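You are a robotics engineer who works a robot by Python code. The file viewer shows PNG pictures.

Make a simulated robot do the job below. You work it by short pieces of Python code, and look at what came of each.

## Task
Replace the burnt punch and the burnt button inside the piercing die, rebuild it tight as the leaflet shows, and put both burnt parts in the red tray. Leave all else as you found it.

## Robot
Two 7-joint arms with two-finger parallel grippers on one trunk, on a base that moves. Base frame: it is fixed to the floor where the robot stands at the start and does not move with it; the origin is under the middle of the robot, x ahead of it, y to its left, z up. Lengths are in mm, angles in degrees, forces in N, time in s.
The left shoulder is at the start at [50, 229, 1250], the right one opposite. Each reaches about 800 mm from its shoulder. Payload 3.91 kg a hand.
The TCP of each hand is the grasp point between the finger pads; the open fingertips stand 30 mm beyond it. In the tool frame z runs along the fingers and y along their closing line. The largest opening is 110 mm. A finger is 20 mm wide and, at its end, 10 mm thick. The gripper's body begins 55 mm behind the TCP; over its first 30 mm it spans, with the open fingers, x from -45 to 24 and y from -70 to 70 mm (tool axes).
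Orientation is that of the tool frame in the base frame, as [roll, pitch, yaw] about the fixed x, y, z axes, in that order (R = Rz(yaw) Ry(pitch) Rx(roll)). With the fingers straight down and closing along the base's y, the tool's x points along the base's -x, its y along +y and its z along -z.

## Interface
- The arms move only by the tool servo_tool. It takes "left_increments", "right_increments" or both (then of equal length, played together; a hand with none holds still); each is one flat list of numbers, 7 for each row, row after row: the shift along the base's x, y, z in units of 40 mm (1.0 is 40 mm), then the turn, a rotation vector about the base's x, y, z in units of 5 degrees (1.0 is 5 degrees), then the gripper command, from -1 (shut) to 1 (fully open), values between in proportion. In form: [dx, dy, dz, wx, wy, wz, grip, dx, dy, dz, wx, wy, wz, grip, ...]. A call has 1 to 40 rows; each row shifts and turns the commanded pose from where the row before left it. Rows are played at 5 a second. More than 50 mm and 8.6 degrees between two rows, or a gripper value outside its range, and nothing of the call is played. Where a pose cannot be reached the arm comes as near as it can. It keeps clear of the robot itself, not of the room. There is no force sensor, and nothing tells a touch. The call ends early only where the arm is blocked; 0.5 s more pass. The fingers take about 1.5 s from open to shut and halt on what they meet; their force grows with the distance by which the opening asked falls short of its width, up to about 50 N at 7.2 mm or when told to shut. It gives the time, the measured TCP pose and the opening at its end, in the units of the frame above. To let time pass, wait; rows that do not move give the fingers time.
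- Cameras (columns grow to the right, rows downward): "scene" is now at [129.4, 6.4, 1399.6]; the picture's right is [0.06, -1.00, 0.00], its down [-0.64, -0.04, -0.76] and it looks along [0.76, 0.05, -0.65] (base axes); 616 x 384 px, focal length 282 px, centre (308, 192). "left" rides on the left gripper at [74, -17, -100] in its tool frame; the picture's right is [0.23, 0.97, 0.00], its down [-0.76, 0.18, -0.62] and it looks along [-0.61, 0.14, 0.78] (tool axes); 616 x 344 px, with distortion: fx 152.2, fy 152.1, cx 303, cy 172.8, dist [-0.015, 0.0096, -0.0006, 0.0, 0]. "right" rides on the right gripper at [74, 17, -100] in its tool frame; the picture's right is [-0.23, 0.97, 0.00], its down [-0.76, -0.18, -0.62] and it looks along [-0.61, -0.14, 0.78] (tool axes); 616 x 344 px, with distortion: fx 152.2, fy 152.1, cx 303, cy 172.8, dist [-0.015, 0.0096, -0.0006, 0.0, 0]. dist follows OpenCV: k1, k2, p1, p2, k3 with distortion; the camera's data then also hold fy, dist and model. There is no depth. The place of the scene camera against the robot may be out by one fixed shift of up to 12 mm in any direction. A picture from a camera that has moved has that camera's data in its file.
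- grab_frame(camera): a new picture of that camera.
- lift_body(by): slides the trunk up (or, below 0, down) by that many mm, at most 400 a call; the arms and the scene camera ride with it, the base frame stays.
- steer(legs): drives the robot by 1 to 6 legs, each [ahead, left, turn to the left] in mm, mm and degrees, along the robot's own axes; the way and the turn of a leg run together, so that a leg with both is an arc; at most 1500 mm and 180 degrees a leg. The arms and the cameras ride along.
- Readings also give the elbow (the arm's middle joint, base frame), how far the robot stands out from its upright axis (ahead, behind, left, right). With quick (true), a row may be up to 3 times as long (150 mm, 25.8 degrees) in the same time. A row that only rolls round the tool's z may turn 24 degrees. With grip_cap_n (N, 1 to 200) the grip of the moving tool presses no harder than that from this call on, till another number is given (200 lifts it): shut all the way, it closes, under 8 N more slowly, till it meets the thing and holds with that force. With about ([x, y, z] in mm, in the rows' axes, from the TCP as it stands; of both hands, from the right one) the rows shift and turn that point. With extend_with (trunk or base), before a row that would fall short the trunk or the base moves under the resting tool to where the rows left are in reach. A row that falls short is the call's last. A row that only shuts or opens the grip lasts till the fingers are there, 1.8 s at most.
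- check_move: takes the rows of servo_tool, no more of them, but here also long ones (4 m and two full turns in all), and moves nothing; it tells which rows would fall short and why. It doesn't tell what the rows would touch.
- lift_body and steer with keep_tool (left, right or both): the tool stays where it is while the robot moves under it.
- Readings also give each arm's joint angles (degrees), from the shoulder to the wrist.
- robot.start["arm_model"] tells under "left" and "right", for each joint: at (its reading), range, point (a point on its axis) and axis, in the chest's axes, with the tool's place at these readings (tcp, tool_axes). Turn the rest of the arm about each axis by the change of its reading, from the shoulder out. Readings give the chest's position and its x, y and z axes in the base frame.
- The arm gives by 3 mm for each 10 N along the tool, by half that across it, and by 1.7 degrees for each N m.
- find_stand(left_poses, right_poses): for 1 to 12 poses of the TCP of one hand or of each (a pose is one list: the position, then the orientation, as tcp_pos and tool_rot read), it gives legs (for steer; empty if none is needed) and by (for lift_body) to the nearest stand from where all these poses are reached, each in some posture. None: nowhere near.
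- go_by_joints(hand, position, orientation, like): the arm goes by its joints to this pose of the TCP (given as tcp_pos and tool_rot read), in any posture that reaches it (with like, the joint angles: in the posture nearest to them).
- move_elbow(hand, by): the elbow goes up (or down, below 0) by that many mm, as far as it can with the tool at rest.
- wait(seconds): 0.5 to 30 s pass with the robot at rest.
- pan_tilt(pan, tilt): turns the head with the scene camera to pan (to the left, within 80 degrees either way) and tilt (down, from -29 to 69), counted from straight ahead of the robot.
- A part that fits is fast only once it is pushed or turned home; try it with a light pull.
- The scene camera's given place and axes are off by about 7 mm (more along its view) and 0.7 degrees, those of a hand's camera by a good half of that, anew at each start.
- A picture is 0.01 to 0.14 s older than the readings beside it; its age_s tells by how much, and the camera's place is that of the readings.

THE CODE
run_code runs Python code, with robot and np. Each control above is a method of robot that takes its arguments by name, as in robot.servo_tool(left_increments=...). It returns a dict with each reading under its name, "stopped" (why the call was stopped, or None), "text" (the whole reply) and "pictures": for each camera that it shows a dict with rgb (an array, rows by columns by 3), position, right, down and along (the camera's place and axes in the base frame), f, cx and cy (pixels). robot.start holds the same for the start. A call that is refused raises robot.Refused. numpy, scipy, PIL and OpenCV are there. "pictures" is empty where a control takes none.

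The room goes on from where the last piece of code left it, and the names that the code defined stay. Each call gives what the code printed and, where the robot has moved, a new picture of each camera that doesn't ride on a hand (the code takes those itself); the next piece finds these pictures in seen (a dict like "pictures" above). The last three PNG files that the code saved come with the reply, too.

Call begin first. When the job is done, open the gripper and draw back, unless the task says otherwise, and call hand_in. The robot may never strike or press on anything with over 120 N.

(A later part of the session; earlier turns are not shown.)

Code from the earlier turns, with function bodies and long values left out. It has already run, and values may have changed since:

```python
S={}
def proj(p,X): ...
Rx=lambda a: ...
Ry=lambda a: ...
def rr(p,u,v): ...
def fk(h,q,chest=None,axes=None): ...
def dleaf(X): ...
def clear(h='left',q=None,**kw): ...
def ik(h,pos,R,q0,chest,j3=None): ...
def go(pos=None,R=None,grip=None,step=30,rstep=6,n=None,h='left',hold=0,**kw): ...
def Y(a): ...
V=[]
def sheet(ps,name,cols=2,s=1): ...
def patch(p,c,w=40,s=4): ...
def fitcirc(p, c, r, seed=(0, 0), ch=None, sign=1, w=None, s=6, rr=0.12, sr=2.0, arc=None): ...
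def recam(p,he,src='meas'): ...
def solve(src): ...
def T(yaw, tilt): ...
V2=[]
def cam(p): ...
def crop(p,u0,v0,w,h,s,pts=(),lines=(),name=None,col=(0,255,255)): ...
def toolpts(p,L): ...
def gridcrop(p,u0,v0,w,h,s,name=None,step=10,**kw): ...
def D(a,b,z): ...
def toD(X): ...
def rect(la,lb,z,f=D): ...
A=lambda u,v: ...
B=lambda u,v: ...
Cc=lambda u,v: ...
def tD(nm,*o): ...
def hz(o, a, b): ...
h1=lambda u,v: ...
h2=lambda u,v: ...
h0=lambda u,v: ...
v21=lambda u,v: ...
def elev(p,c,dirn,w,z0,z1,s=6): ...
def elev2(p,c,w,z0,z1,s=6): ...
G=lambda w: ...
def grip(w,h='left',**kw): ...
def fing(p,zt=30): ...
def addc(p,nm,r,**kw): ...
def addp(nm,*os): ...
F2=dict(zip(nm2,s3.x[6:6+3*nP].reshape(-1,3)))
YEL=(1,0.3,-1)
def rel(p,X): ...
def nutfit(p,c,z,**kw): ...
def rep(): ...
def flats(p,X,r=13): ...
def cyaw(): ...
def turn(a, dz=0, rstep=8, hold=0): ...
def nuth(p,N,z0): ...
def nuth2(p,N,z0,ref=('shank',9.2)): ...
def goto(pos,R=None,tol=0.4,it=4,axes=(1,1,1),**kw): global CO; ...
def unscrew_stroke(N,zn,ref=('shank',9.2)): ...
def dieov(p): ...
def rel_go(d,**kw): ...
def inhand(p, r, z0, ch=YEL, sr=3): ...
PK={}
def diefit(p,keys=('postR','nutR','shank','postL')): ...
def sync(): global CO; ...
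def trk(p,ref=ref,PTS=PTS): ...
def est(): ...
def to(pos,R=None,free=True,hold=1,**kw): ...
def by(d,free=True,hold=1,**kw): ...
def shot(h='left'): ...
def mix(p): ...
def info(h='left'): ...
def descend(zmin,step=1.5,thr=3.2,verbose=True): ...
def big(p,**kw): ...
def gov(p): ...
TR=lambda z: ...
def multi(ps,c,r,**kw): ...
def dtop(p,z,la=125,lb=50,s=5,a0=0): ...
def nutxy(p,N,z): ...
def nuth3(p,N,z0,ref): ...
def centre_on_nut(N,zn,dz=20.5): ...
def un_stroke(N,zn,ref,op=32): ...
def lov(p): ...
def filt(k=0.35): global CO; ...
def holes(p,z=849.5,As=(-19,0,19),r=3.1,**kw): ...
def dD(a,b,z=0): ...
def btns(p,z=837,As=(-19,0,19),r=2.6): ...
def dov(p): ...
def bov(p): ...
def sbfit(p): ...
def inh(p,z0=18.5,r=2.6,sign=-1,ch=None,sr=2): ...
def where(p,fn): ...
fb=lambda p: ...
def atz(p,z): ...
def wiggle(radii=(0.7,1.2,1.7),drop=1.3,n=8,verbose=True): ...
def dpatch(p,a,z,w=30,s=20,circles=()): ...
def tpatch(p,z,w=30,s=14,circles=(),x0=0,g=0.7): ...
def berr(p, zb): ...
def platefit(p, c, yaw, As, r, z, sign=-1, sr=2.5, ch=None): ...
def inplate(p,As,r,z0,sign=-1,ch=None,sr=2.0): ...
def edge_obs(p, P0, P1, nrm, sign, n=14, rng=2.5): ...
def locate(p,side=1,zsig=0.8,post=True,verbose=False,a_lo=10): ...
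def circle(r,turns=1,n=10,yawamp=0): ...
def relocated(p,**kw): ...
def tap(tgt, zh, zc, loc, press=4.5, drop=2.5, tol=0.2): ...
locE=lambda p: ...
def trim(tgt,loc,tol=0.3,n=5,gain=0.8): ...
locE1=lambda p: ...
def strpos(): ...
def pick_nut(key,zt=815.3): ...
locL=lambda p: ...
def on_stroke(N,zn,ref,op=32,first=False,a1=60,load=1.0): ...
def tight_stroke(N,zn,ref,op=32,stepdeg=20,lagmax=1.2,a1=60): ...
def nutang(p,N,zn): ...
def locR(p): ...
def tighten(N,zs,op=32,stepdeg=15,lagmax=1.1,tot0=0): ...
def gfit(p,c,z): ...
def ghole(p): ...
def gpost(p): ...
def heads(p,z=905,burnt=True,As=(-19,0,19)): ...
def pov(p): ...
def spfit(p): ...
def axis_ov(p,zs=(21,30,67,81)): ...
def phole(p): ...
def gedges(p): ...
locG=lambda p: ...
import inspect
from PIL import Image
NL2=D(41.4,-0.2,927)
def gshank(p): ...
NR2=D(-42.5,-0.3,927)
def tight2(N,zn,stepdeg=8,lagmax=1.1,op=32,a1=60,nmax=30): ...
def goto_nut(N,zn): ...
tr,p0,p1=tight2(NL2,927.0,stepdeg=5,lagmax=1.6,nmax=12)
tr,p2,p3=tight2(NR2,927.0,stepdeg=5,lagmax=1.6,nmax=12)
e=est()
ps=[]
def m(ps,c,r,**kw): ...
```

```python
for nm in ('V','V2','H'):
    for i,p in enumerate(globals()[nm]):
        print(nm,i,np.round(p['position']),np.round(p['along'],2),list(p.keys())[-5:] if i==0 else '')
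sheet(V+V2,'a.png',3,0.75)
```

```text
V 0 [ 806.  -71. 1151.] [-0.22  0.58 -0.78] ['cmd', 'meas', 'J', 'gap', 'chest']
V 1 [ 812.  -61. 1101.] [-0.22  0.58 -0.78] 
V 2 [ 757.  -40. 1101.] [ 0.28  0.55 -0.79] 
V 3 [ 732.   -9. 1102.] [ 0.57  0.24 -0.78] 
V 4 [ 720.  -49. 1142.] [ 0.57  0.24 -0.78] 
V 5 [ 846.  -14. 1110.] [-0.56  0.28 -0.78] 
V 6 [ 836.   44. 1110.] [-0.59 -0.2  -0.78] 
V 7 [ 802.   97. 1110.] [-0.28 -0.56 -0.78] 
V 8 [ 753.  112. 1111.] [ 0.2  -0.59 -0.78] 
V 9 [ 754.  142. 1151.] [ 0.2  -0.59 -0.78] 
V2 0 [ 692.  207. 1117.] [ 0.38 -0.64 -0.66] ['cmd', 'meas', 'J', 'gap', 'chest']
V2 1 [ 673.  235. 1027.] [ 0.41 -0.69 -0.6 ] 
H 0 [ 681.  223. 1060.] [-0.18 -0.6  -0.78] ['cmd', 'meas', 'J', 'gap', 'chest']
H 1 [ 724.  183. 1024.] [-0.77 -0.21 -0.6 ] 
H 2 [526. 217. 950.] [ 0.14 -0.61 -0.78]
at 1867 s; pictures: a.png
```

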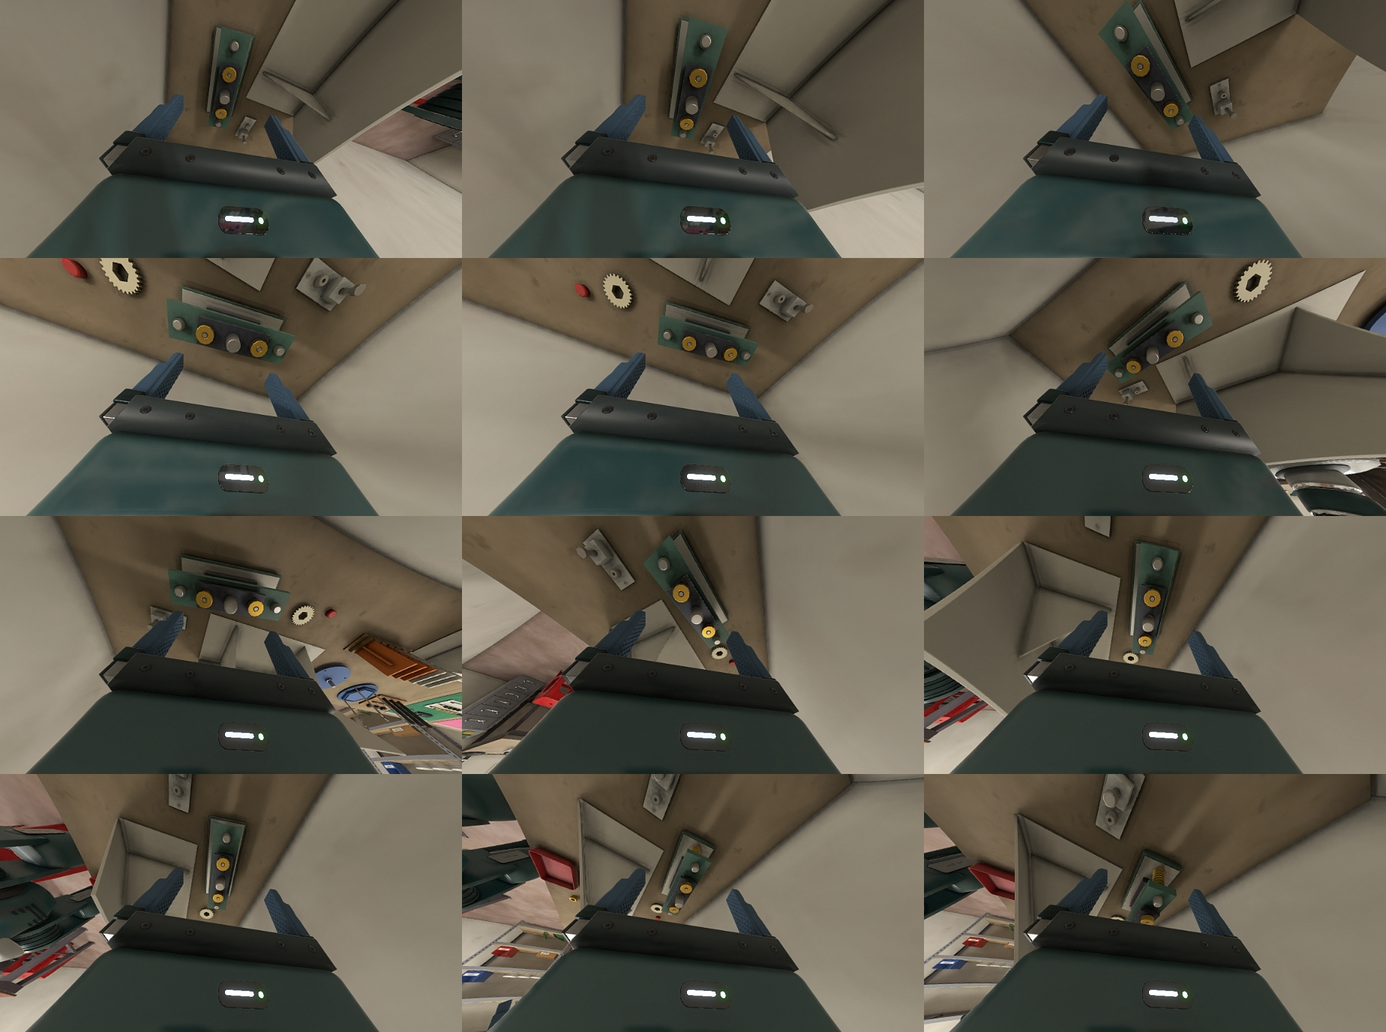

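```python
by([0,0,20],step=10); grip(100)
new=[];old=[V[8],V2[0],V2[1]]
for o in old:
    P,R=o['meas']; print(np.round(P), R.as_euler('xyz',degrees=True).round())
for o in old:
    P,R=o['meas']; to(P,R,step=15); new.append(shot())
ims=[]
for o,n in zip(old,new):
    u,v=proj(cam(n),D(0,0,880))[0]
    for p in (o,n): ims.append(Image.fromarray(p['rgb']).crop((int(u)-60,int(v)-70,int(u)+60,int(v)+50)).resize((480,480),Image.LANCZOS))
sheet([ims[i] for i in (0,2,4,1,3,5)],'a.png',3); info()
```

```text
[ 776.   39. 1010.] [-180.    0.   95.]
[ 738.  128. 1030.] [-180.   10.  110.]
[723. 149. 950.] [-180.   15.  110.]
est [722.9 149.  949.8] meas-est [-0.1  0.   0.3] [0. 0. 0.] gap 99.7 J [ 67.  62. -83.  69. -81.  68. 113.] {'fore': 169, 'wrist': 134, 'cam': 186, 'elb_y': 211} chz 1278.6 t 1872.8
at 1873 s; pictures: scene, a.png
```

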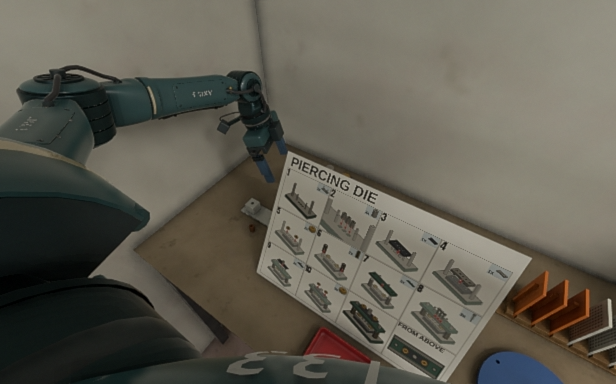

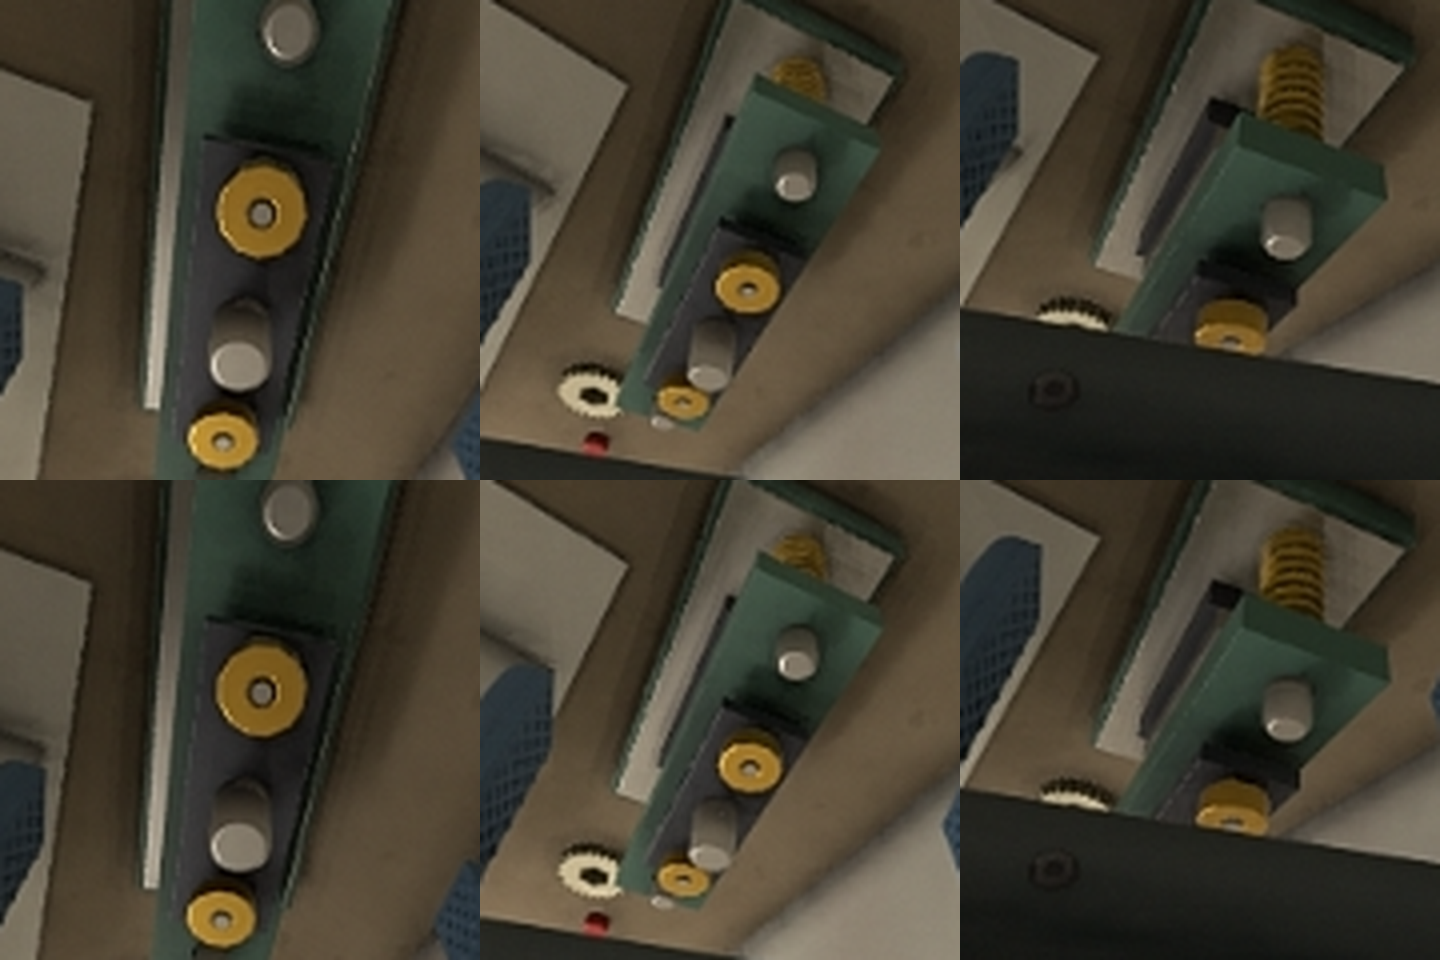

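```python
to([700,175,970],Y(279),step=15); grip(36)
c=PK['burnt']; to([c[0],c[1]+20,950],Y(279)); to([c[0],c[1],900],Y(279),step=12); pa=shot()
to([c[0],c[1],865],Y(279),step=10); pb=shot(); info()
sheet([big(p,pts=[[c[0],c[1],821],[c[0],c[1],801.5]]) for p in (pa,pb)],'a.png',2)
```

```text
est [590.8 136.2 865. ] meas-est [0.6 1.5 0. ] [-0.1 -0.2  0.1] gap 36.3 J [  59.   72.  -95.   96. -104.   57.  127.] {'fore': 103, 'wrist': 86, 'cam': 160, 'elb_y': 237} chz 1278.8 t 1879.2
at 1879 s; pictures: scene, a.png
```

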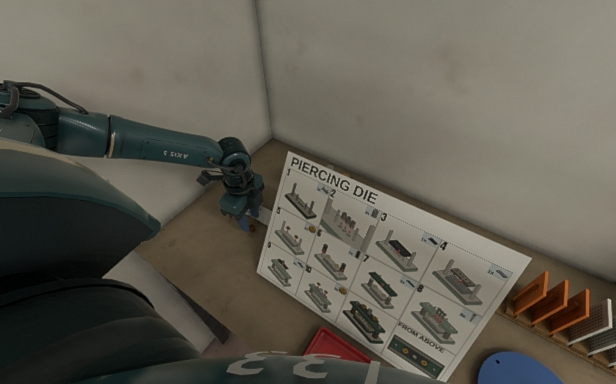

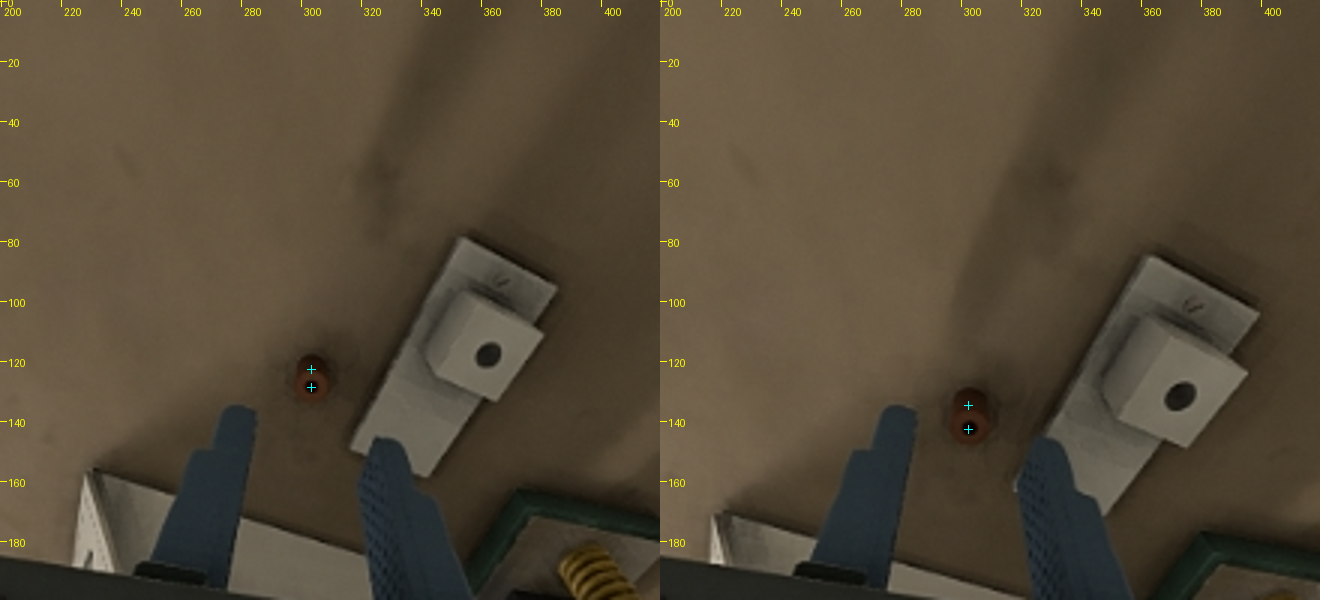

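```python
grip(30); to([c[0],c[1]+0.3,839.5],Y(279),step=5); p0=shot()
print('gap',grip(0)); by([0,0,10],step=3,free=False); by([0,0,40],step=10); p1=shot(); print(S['left_finger_gap'])
to([560,175,950],Y(279),step=15); to([520,185,950],Y(279),step=15); info()
sheet([big(p0),big(p1)],'a.png',2)
```

```text
gap 12.6
12.6
est [520.1 184.4 949.5] meas-est [ 0.3 -1.1 -1. ] [0.2 0.2 0.1] gap 12.6 J [  61.   94.  -90.  112. -100.   63.  120.] {'fore': 208, 'wrist': 169, 'cam': 246, 'elb_y': 259} chz 1278.8 t 1887.6
at 1888 s; pictures: scene, a.png
```

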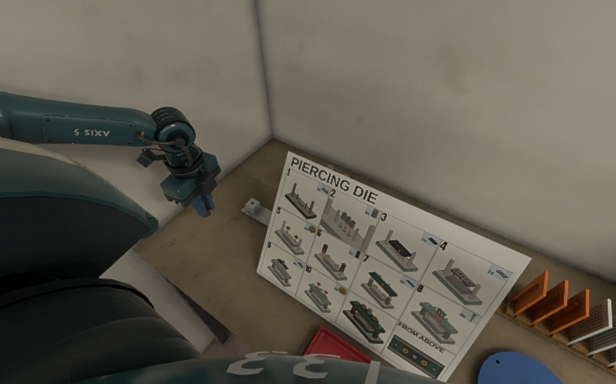

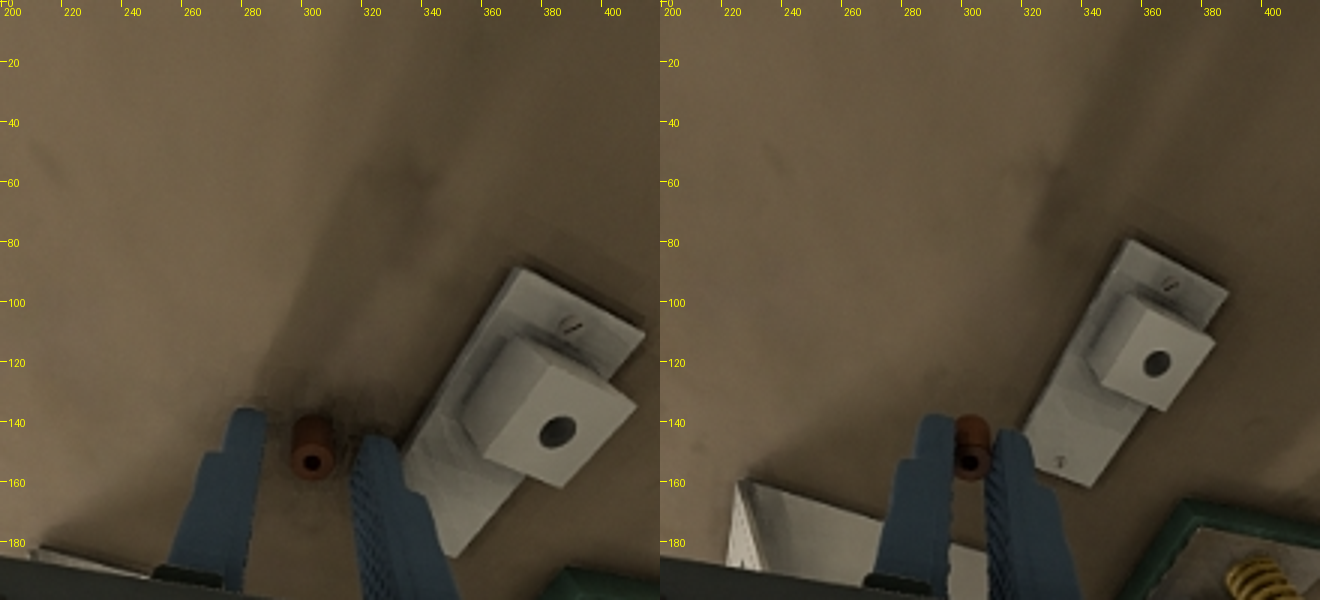

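```python
turn(90,rstep=12,hold=1);filt(); info()
to([470,100,945],Y(90),step=20); info()
to([450,-80,935],Y(90),step=20); info()
to([445,-175,900],Y(90),step=15); p=shot(); info()
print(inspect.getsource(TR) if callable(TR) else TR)
sheet([big(p,pts=[[445,-175,804]],lines=[TR(826)])],'a.png',1)
```

```text
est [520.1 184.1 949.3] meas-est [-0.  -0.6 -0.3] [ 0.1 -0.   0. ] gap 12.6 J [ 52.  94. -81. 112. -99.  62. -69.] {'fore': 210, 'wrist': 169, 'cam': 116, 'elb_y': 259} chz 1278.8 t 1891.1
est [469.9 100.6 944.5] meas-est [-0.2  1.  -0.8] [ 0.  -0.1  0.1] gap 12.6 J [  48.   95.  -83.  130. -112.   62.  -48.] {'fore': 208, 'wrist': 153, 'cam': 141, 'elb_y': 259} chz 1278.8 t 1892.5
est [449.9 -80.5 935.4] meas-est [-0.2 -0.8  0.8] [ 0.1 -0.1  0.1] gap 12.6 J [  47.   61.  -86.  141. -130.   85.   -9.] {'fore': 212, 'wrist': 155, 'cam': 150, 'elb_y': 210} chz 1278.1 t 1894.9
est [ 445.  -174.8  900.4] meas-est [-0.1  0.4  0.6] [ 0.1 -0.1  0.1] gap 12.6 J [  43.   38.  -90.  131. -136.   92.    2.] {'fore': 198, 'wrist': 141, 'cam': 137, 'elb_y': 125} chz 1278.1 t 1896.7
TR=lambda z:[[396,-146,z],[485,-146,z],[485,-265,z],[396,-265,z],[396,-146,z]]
at 1897 s; pictures: scene, a.png
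```

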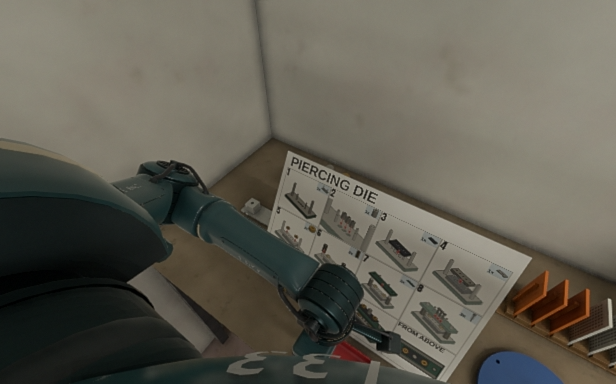

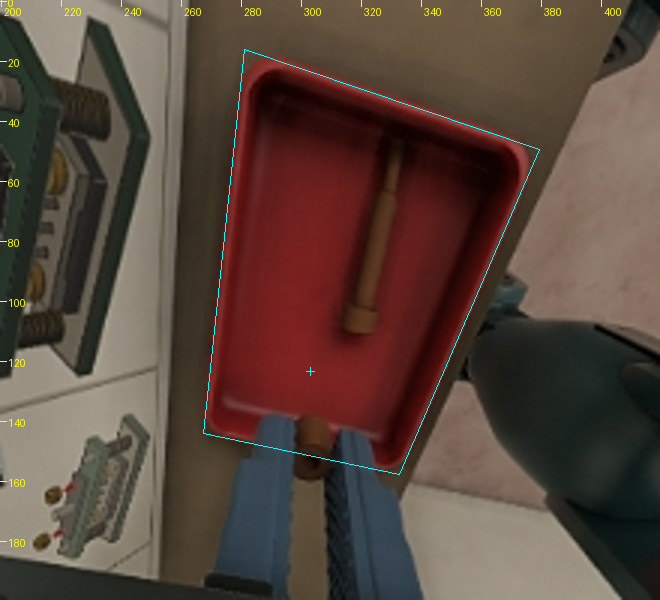

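```python
to([446,-177,850],Y(90),step=8)
zm,lag=descend(839,step=1.2,thr=1.8); print(zm,lag)
p0=shot(); sheet([big(p0,lines=[TR(826)])],'a.png',1); info()
```

```text
[(848.4, 848.6), (847.2, 847.3), (846.0, 846.2), (844.8, 843.5), (843.6, 843.3), (842.4, 843.2), (841.2, 843.1)]
843.1 1.9
est [ 446.2 -176.4  841.2] meas-est [-1.5  0.5  1.9] [ 0.1 -0.1 -0.2] gap 12.6 J [  39.   37.  -93.  122. -142.   85.   -1.] {'fore': 168, 'wrist': 110, 'cam': 106, 'elb_y': 119} chz 1278.2 t 1902.0
at 1902 s; pictures: scene, a.png
```

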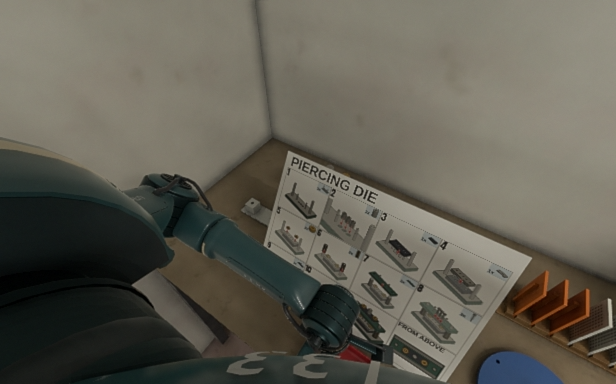

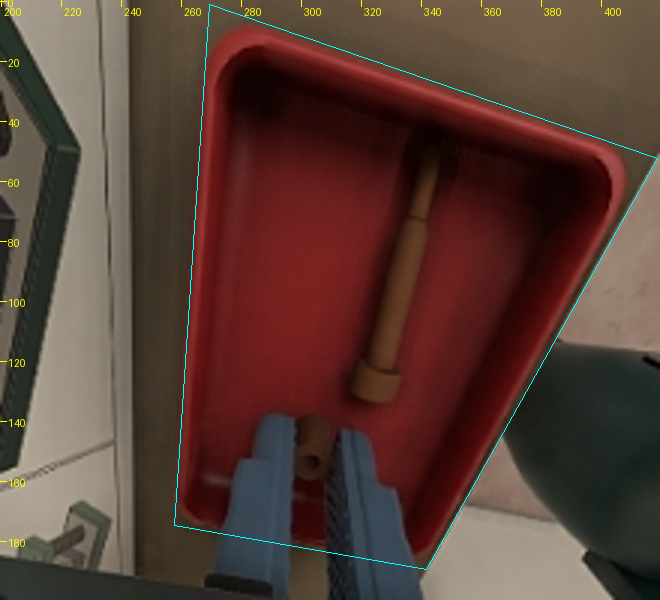

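```python
by([0,0,1.5],free=False); print(grip(28)); by([0,0,15],step=4); by([0,0,55],step=12); grip(60); p0=shot()
to([448,-150,930],Y(90),step=15); p1=shot(); info()
sheet([big(p,lines=[TR(826)]) for p in (p0,p1)],'a.png',2)
Image.fromarray(p1['rgb']).resize((1232,688),Image.LANCZOS).save('b.png')
```

```text
27.4
est [ 447.9 -150.6  930.6] meas-est [-0.1 -1.2  1. ] [ 0.1 -0.1 -0.2] gap 59.8 J [  46.   44.  -86.  137. -132.   94.    0.] {'fore': 211, 'wrist': 154, 'cam': 150, 'elb_y': 148} chz 1278.1 t 1907.7
at 1908 s; pictures: scene, a.png, b.png
```

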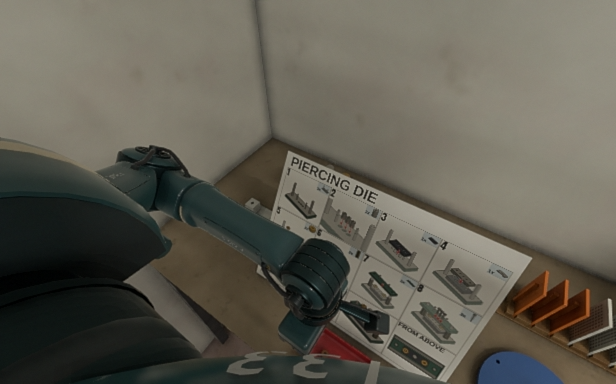

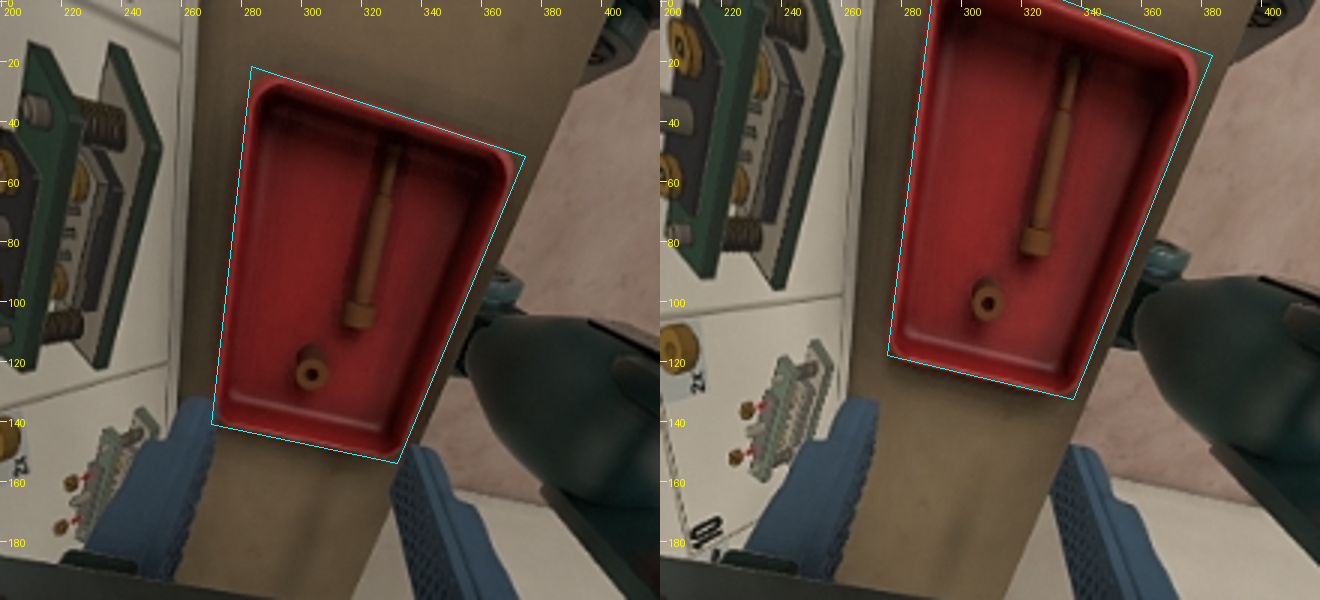

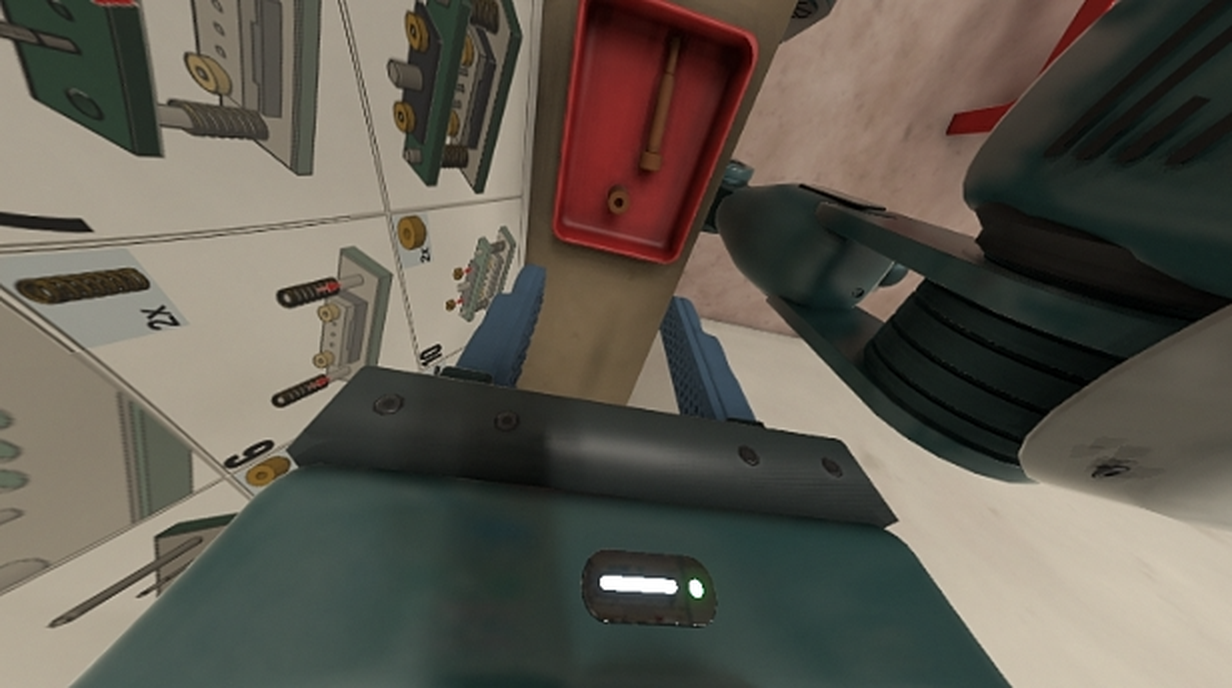

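```python
to([450,-80,945],Y(90),step=20); to([470,100,980],Y(90),step=20); to([490,140,1080],Y(90),step=20); grip(110)
robot.wait(seconds=2)
p=shot(); info()
pr_=robot.grab_frame(camera='right')['pictures']['right']
sheet([p,pr_],'a.png',1,2)
```

```text
est [ 489.8  139.9 1079.9] meas-est [-0.6 -0.  -0.1] [-0.1  0.1  0.1] gap 109.8 J [ 61. 104. -68. 130. -88.  81. -64.] {'fore': 284, 'wrist': 215, 'cam': 194, 'elb_y': 254} chz 1281.7 t 1914.7
at 1917 s; pictures: scene, a.png
```

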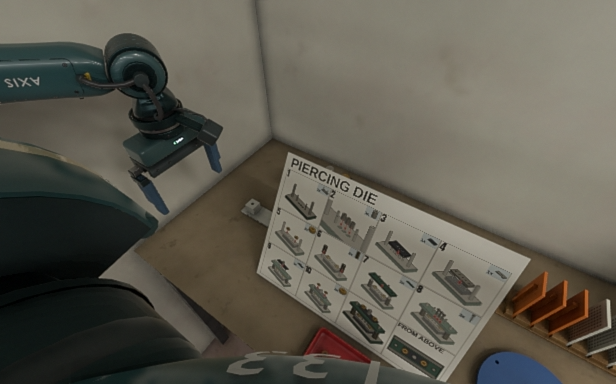

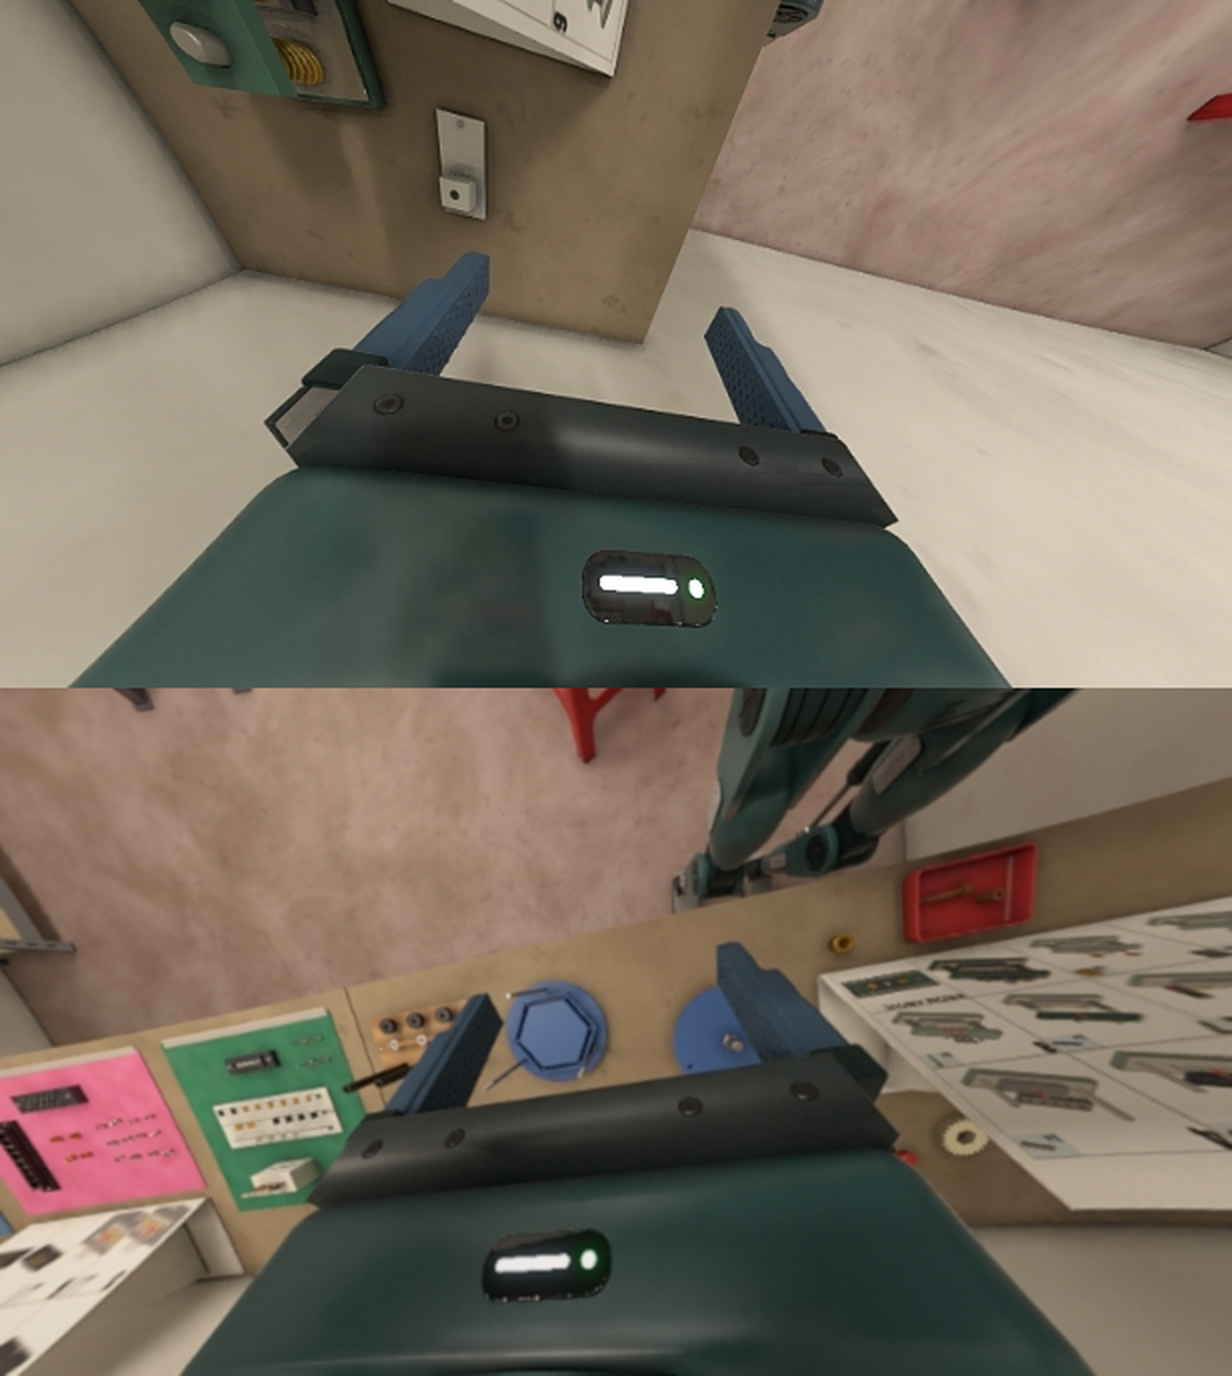

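Request:
hand_in()

```text
Handed in.
```

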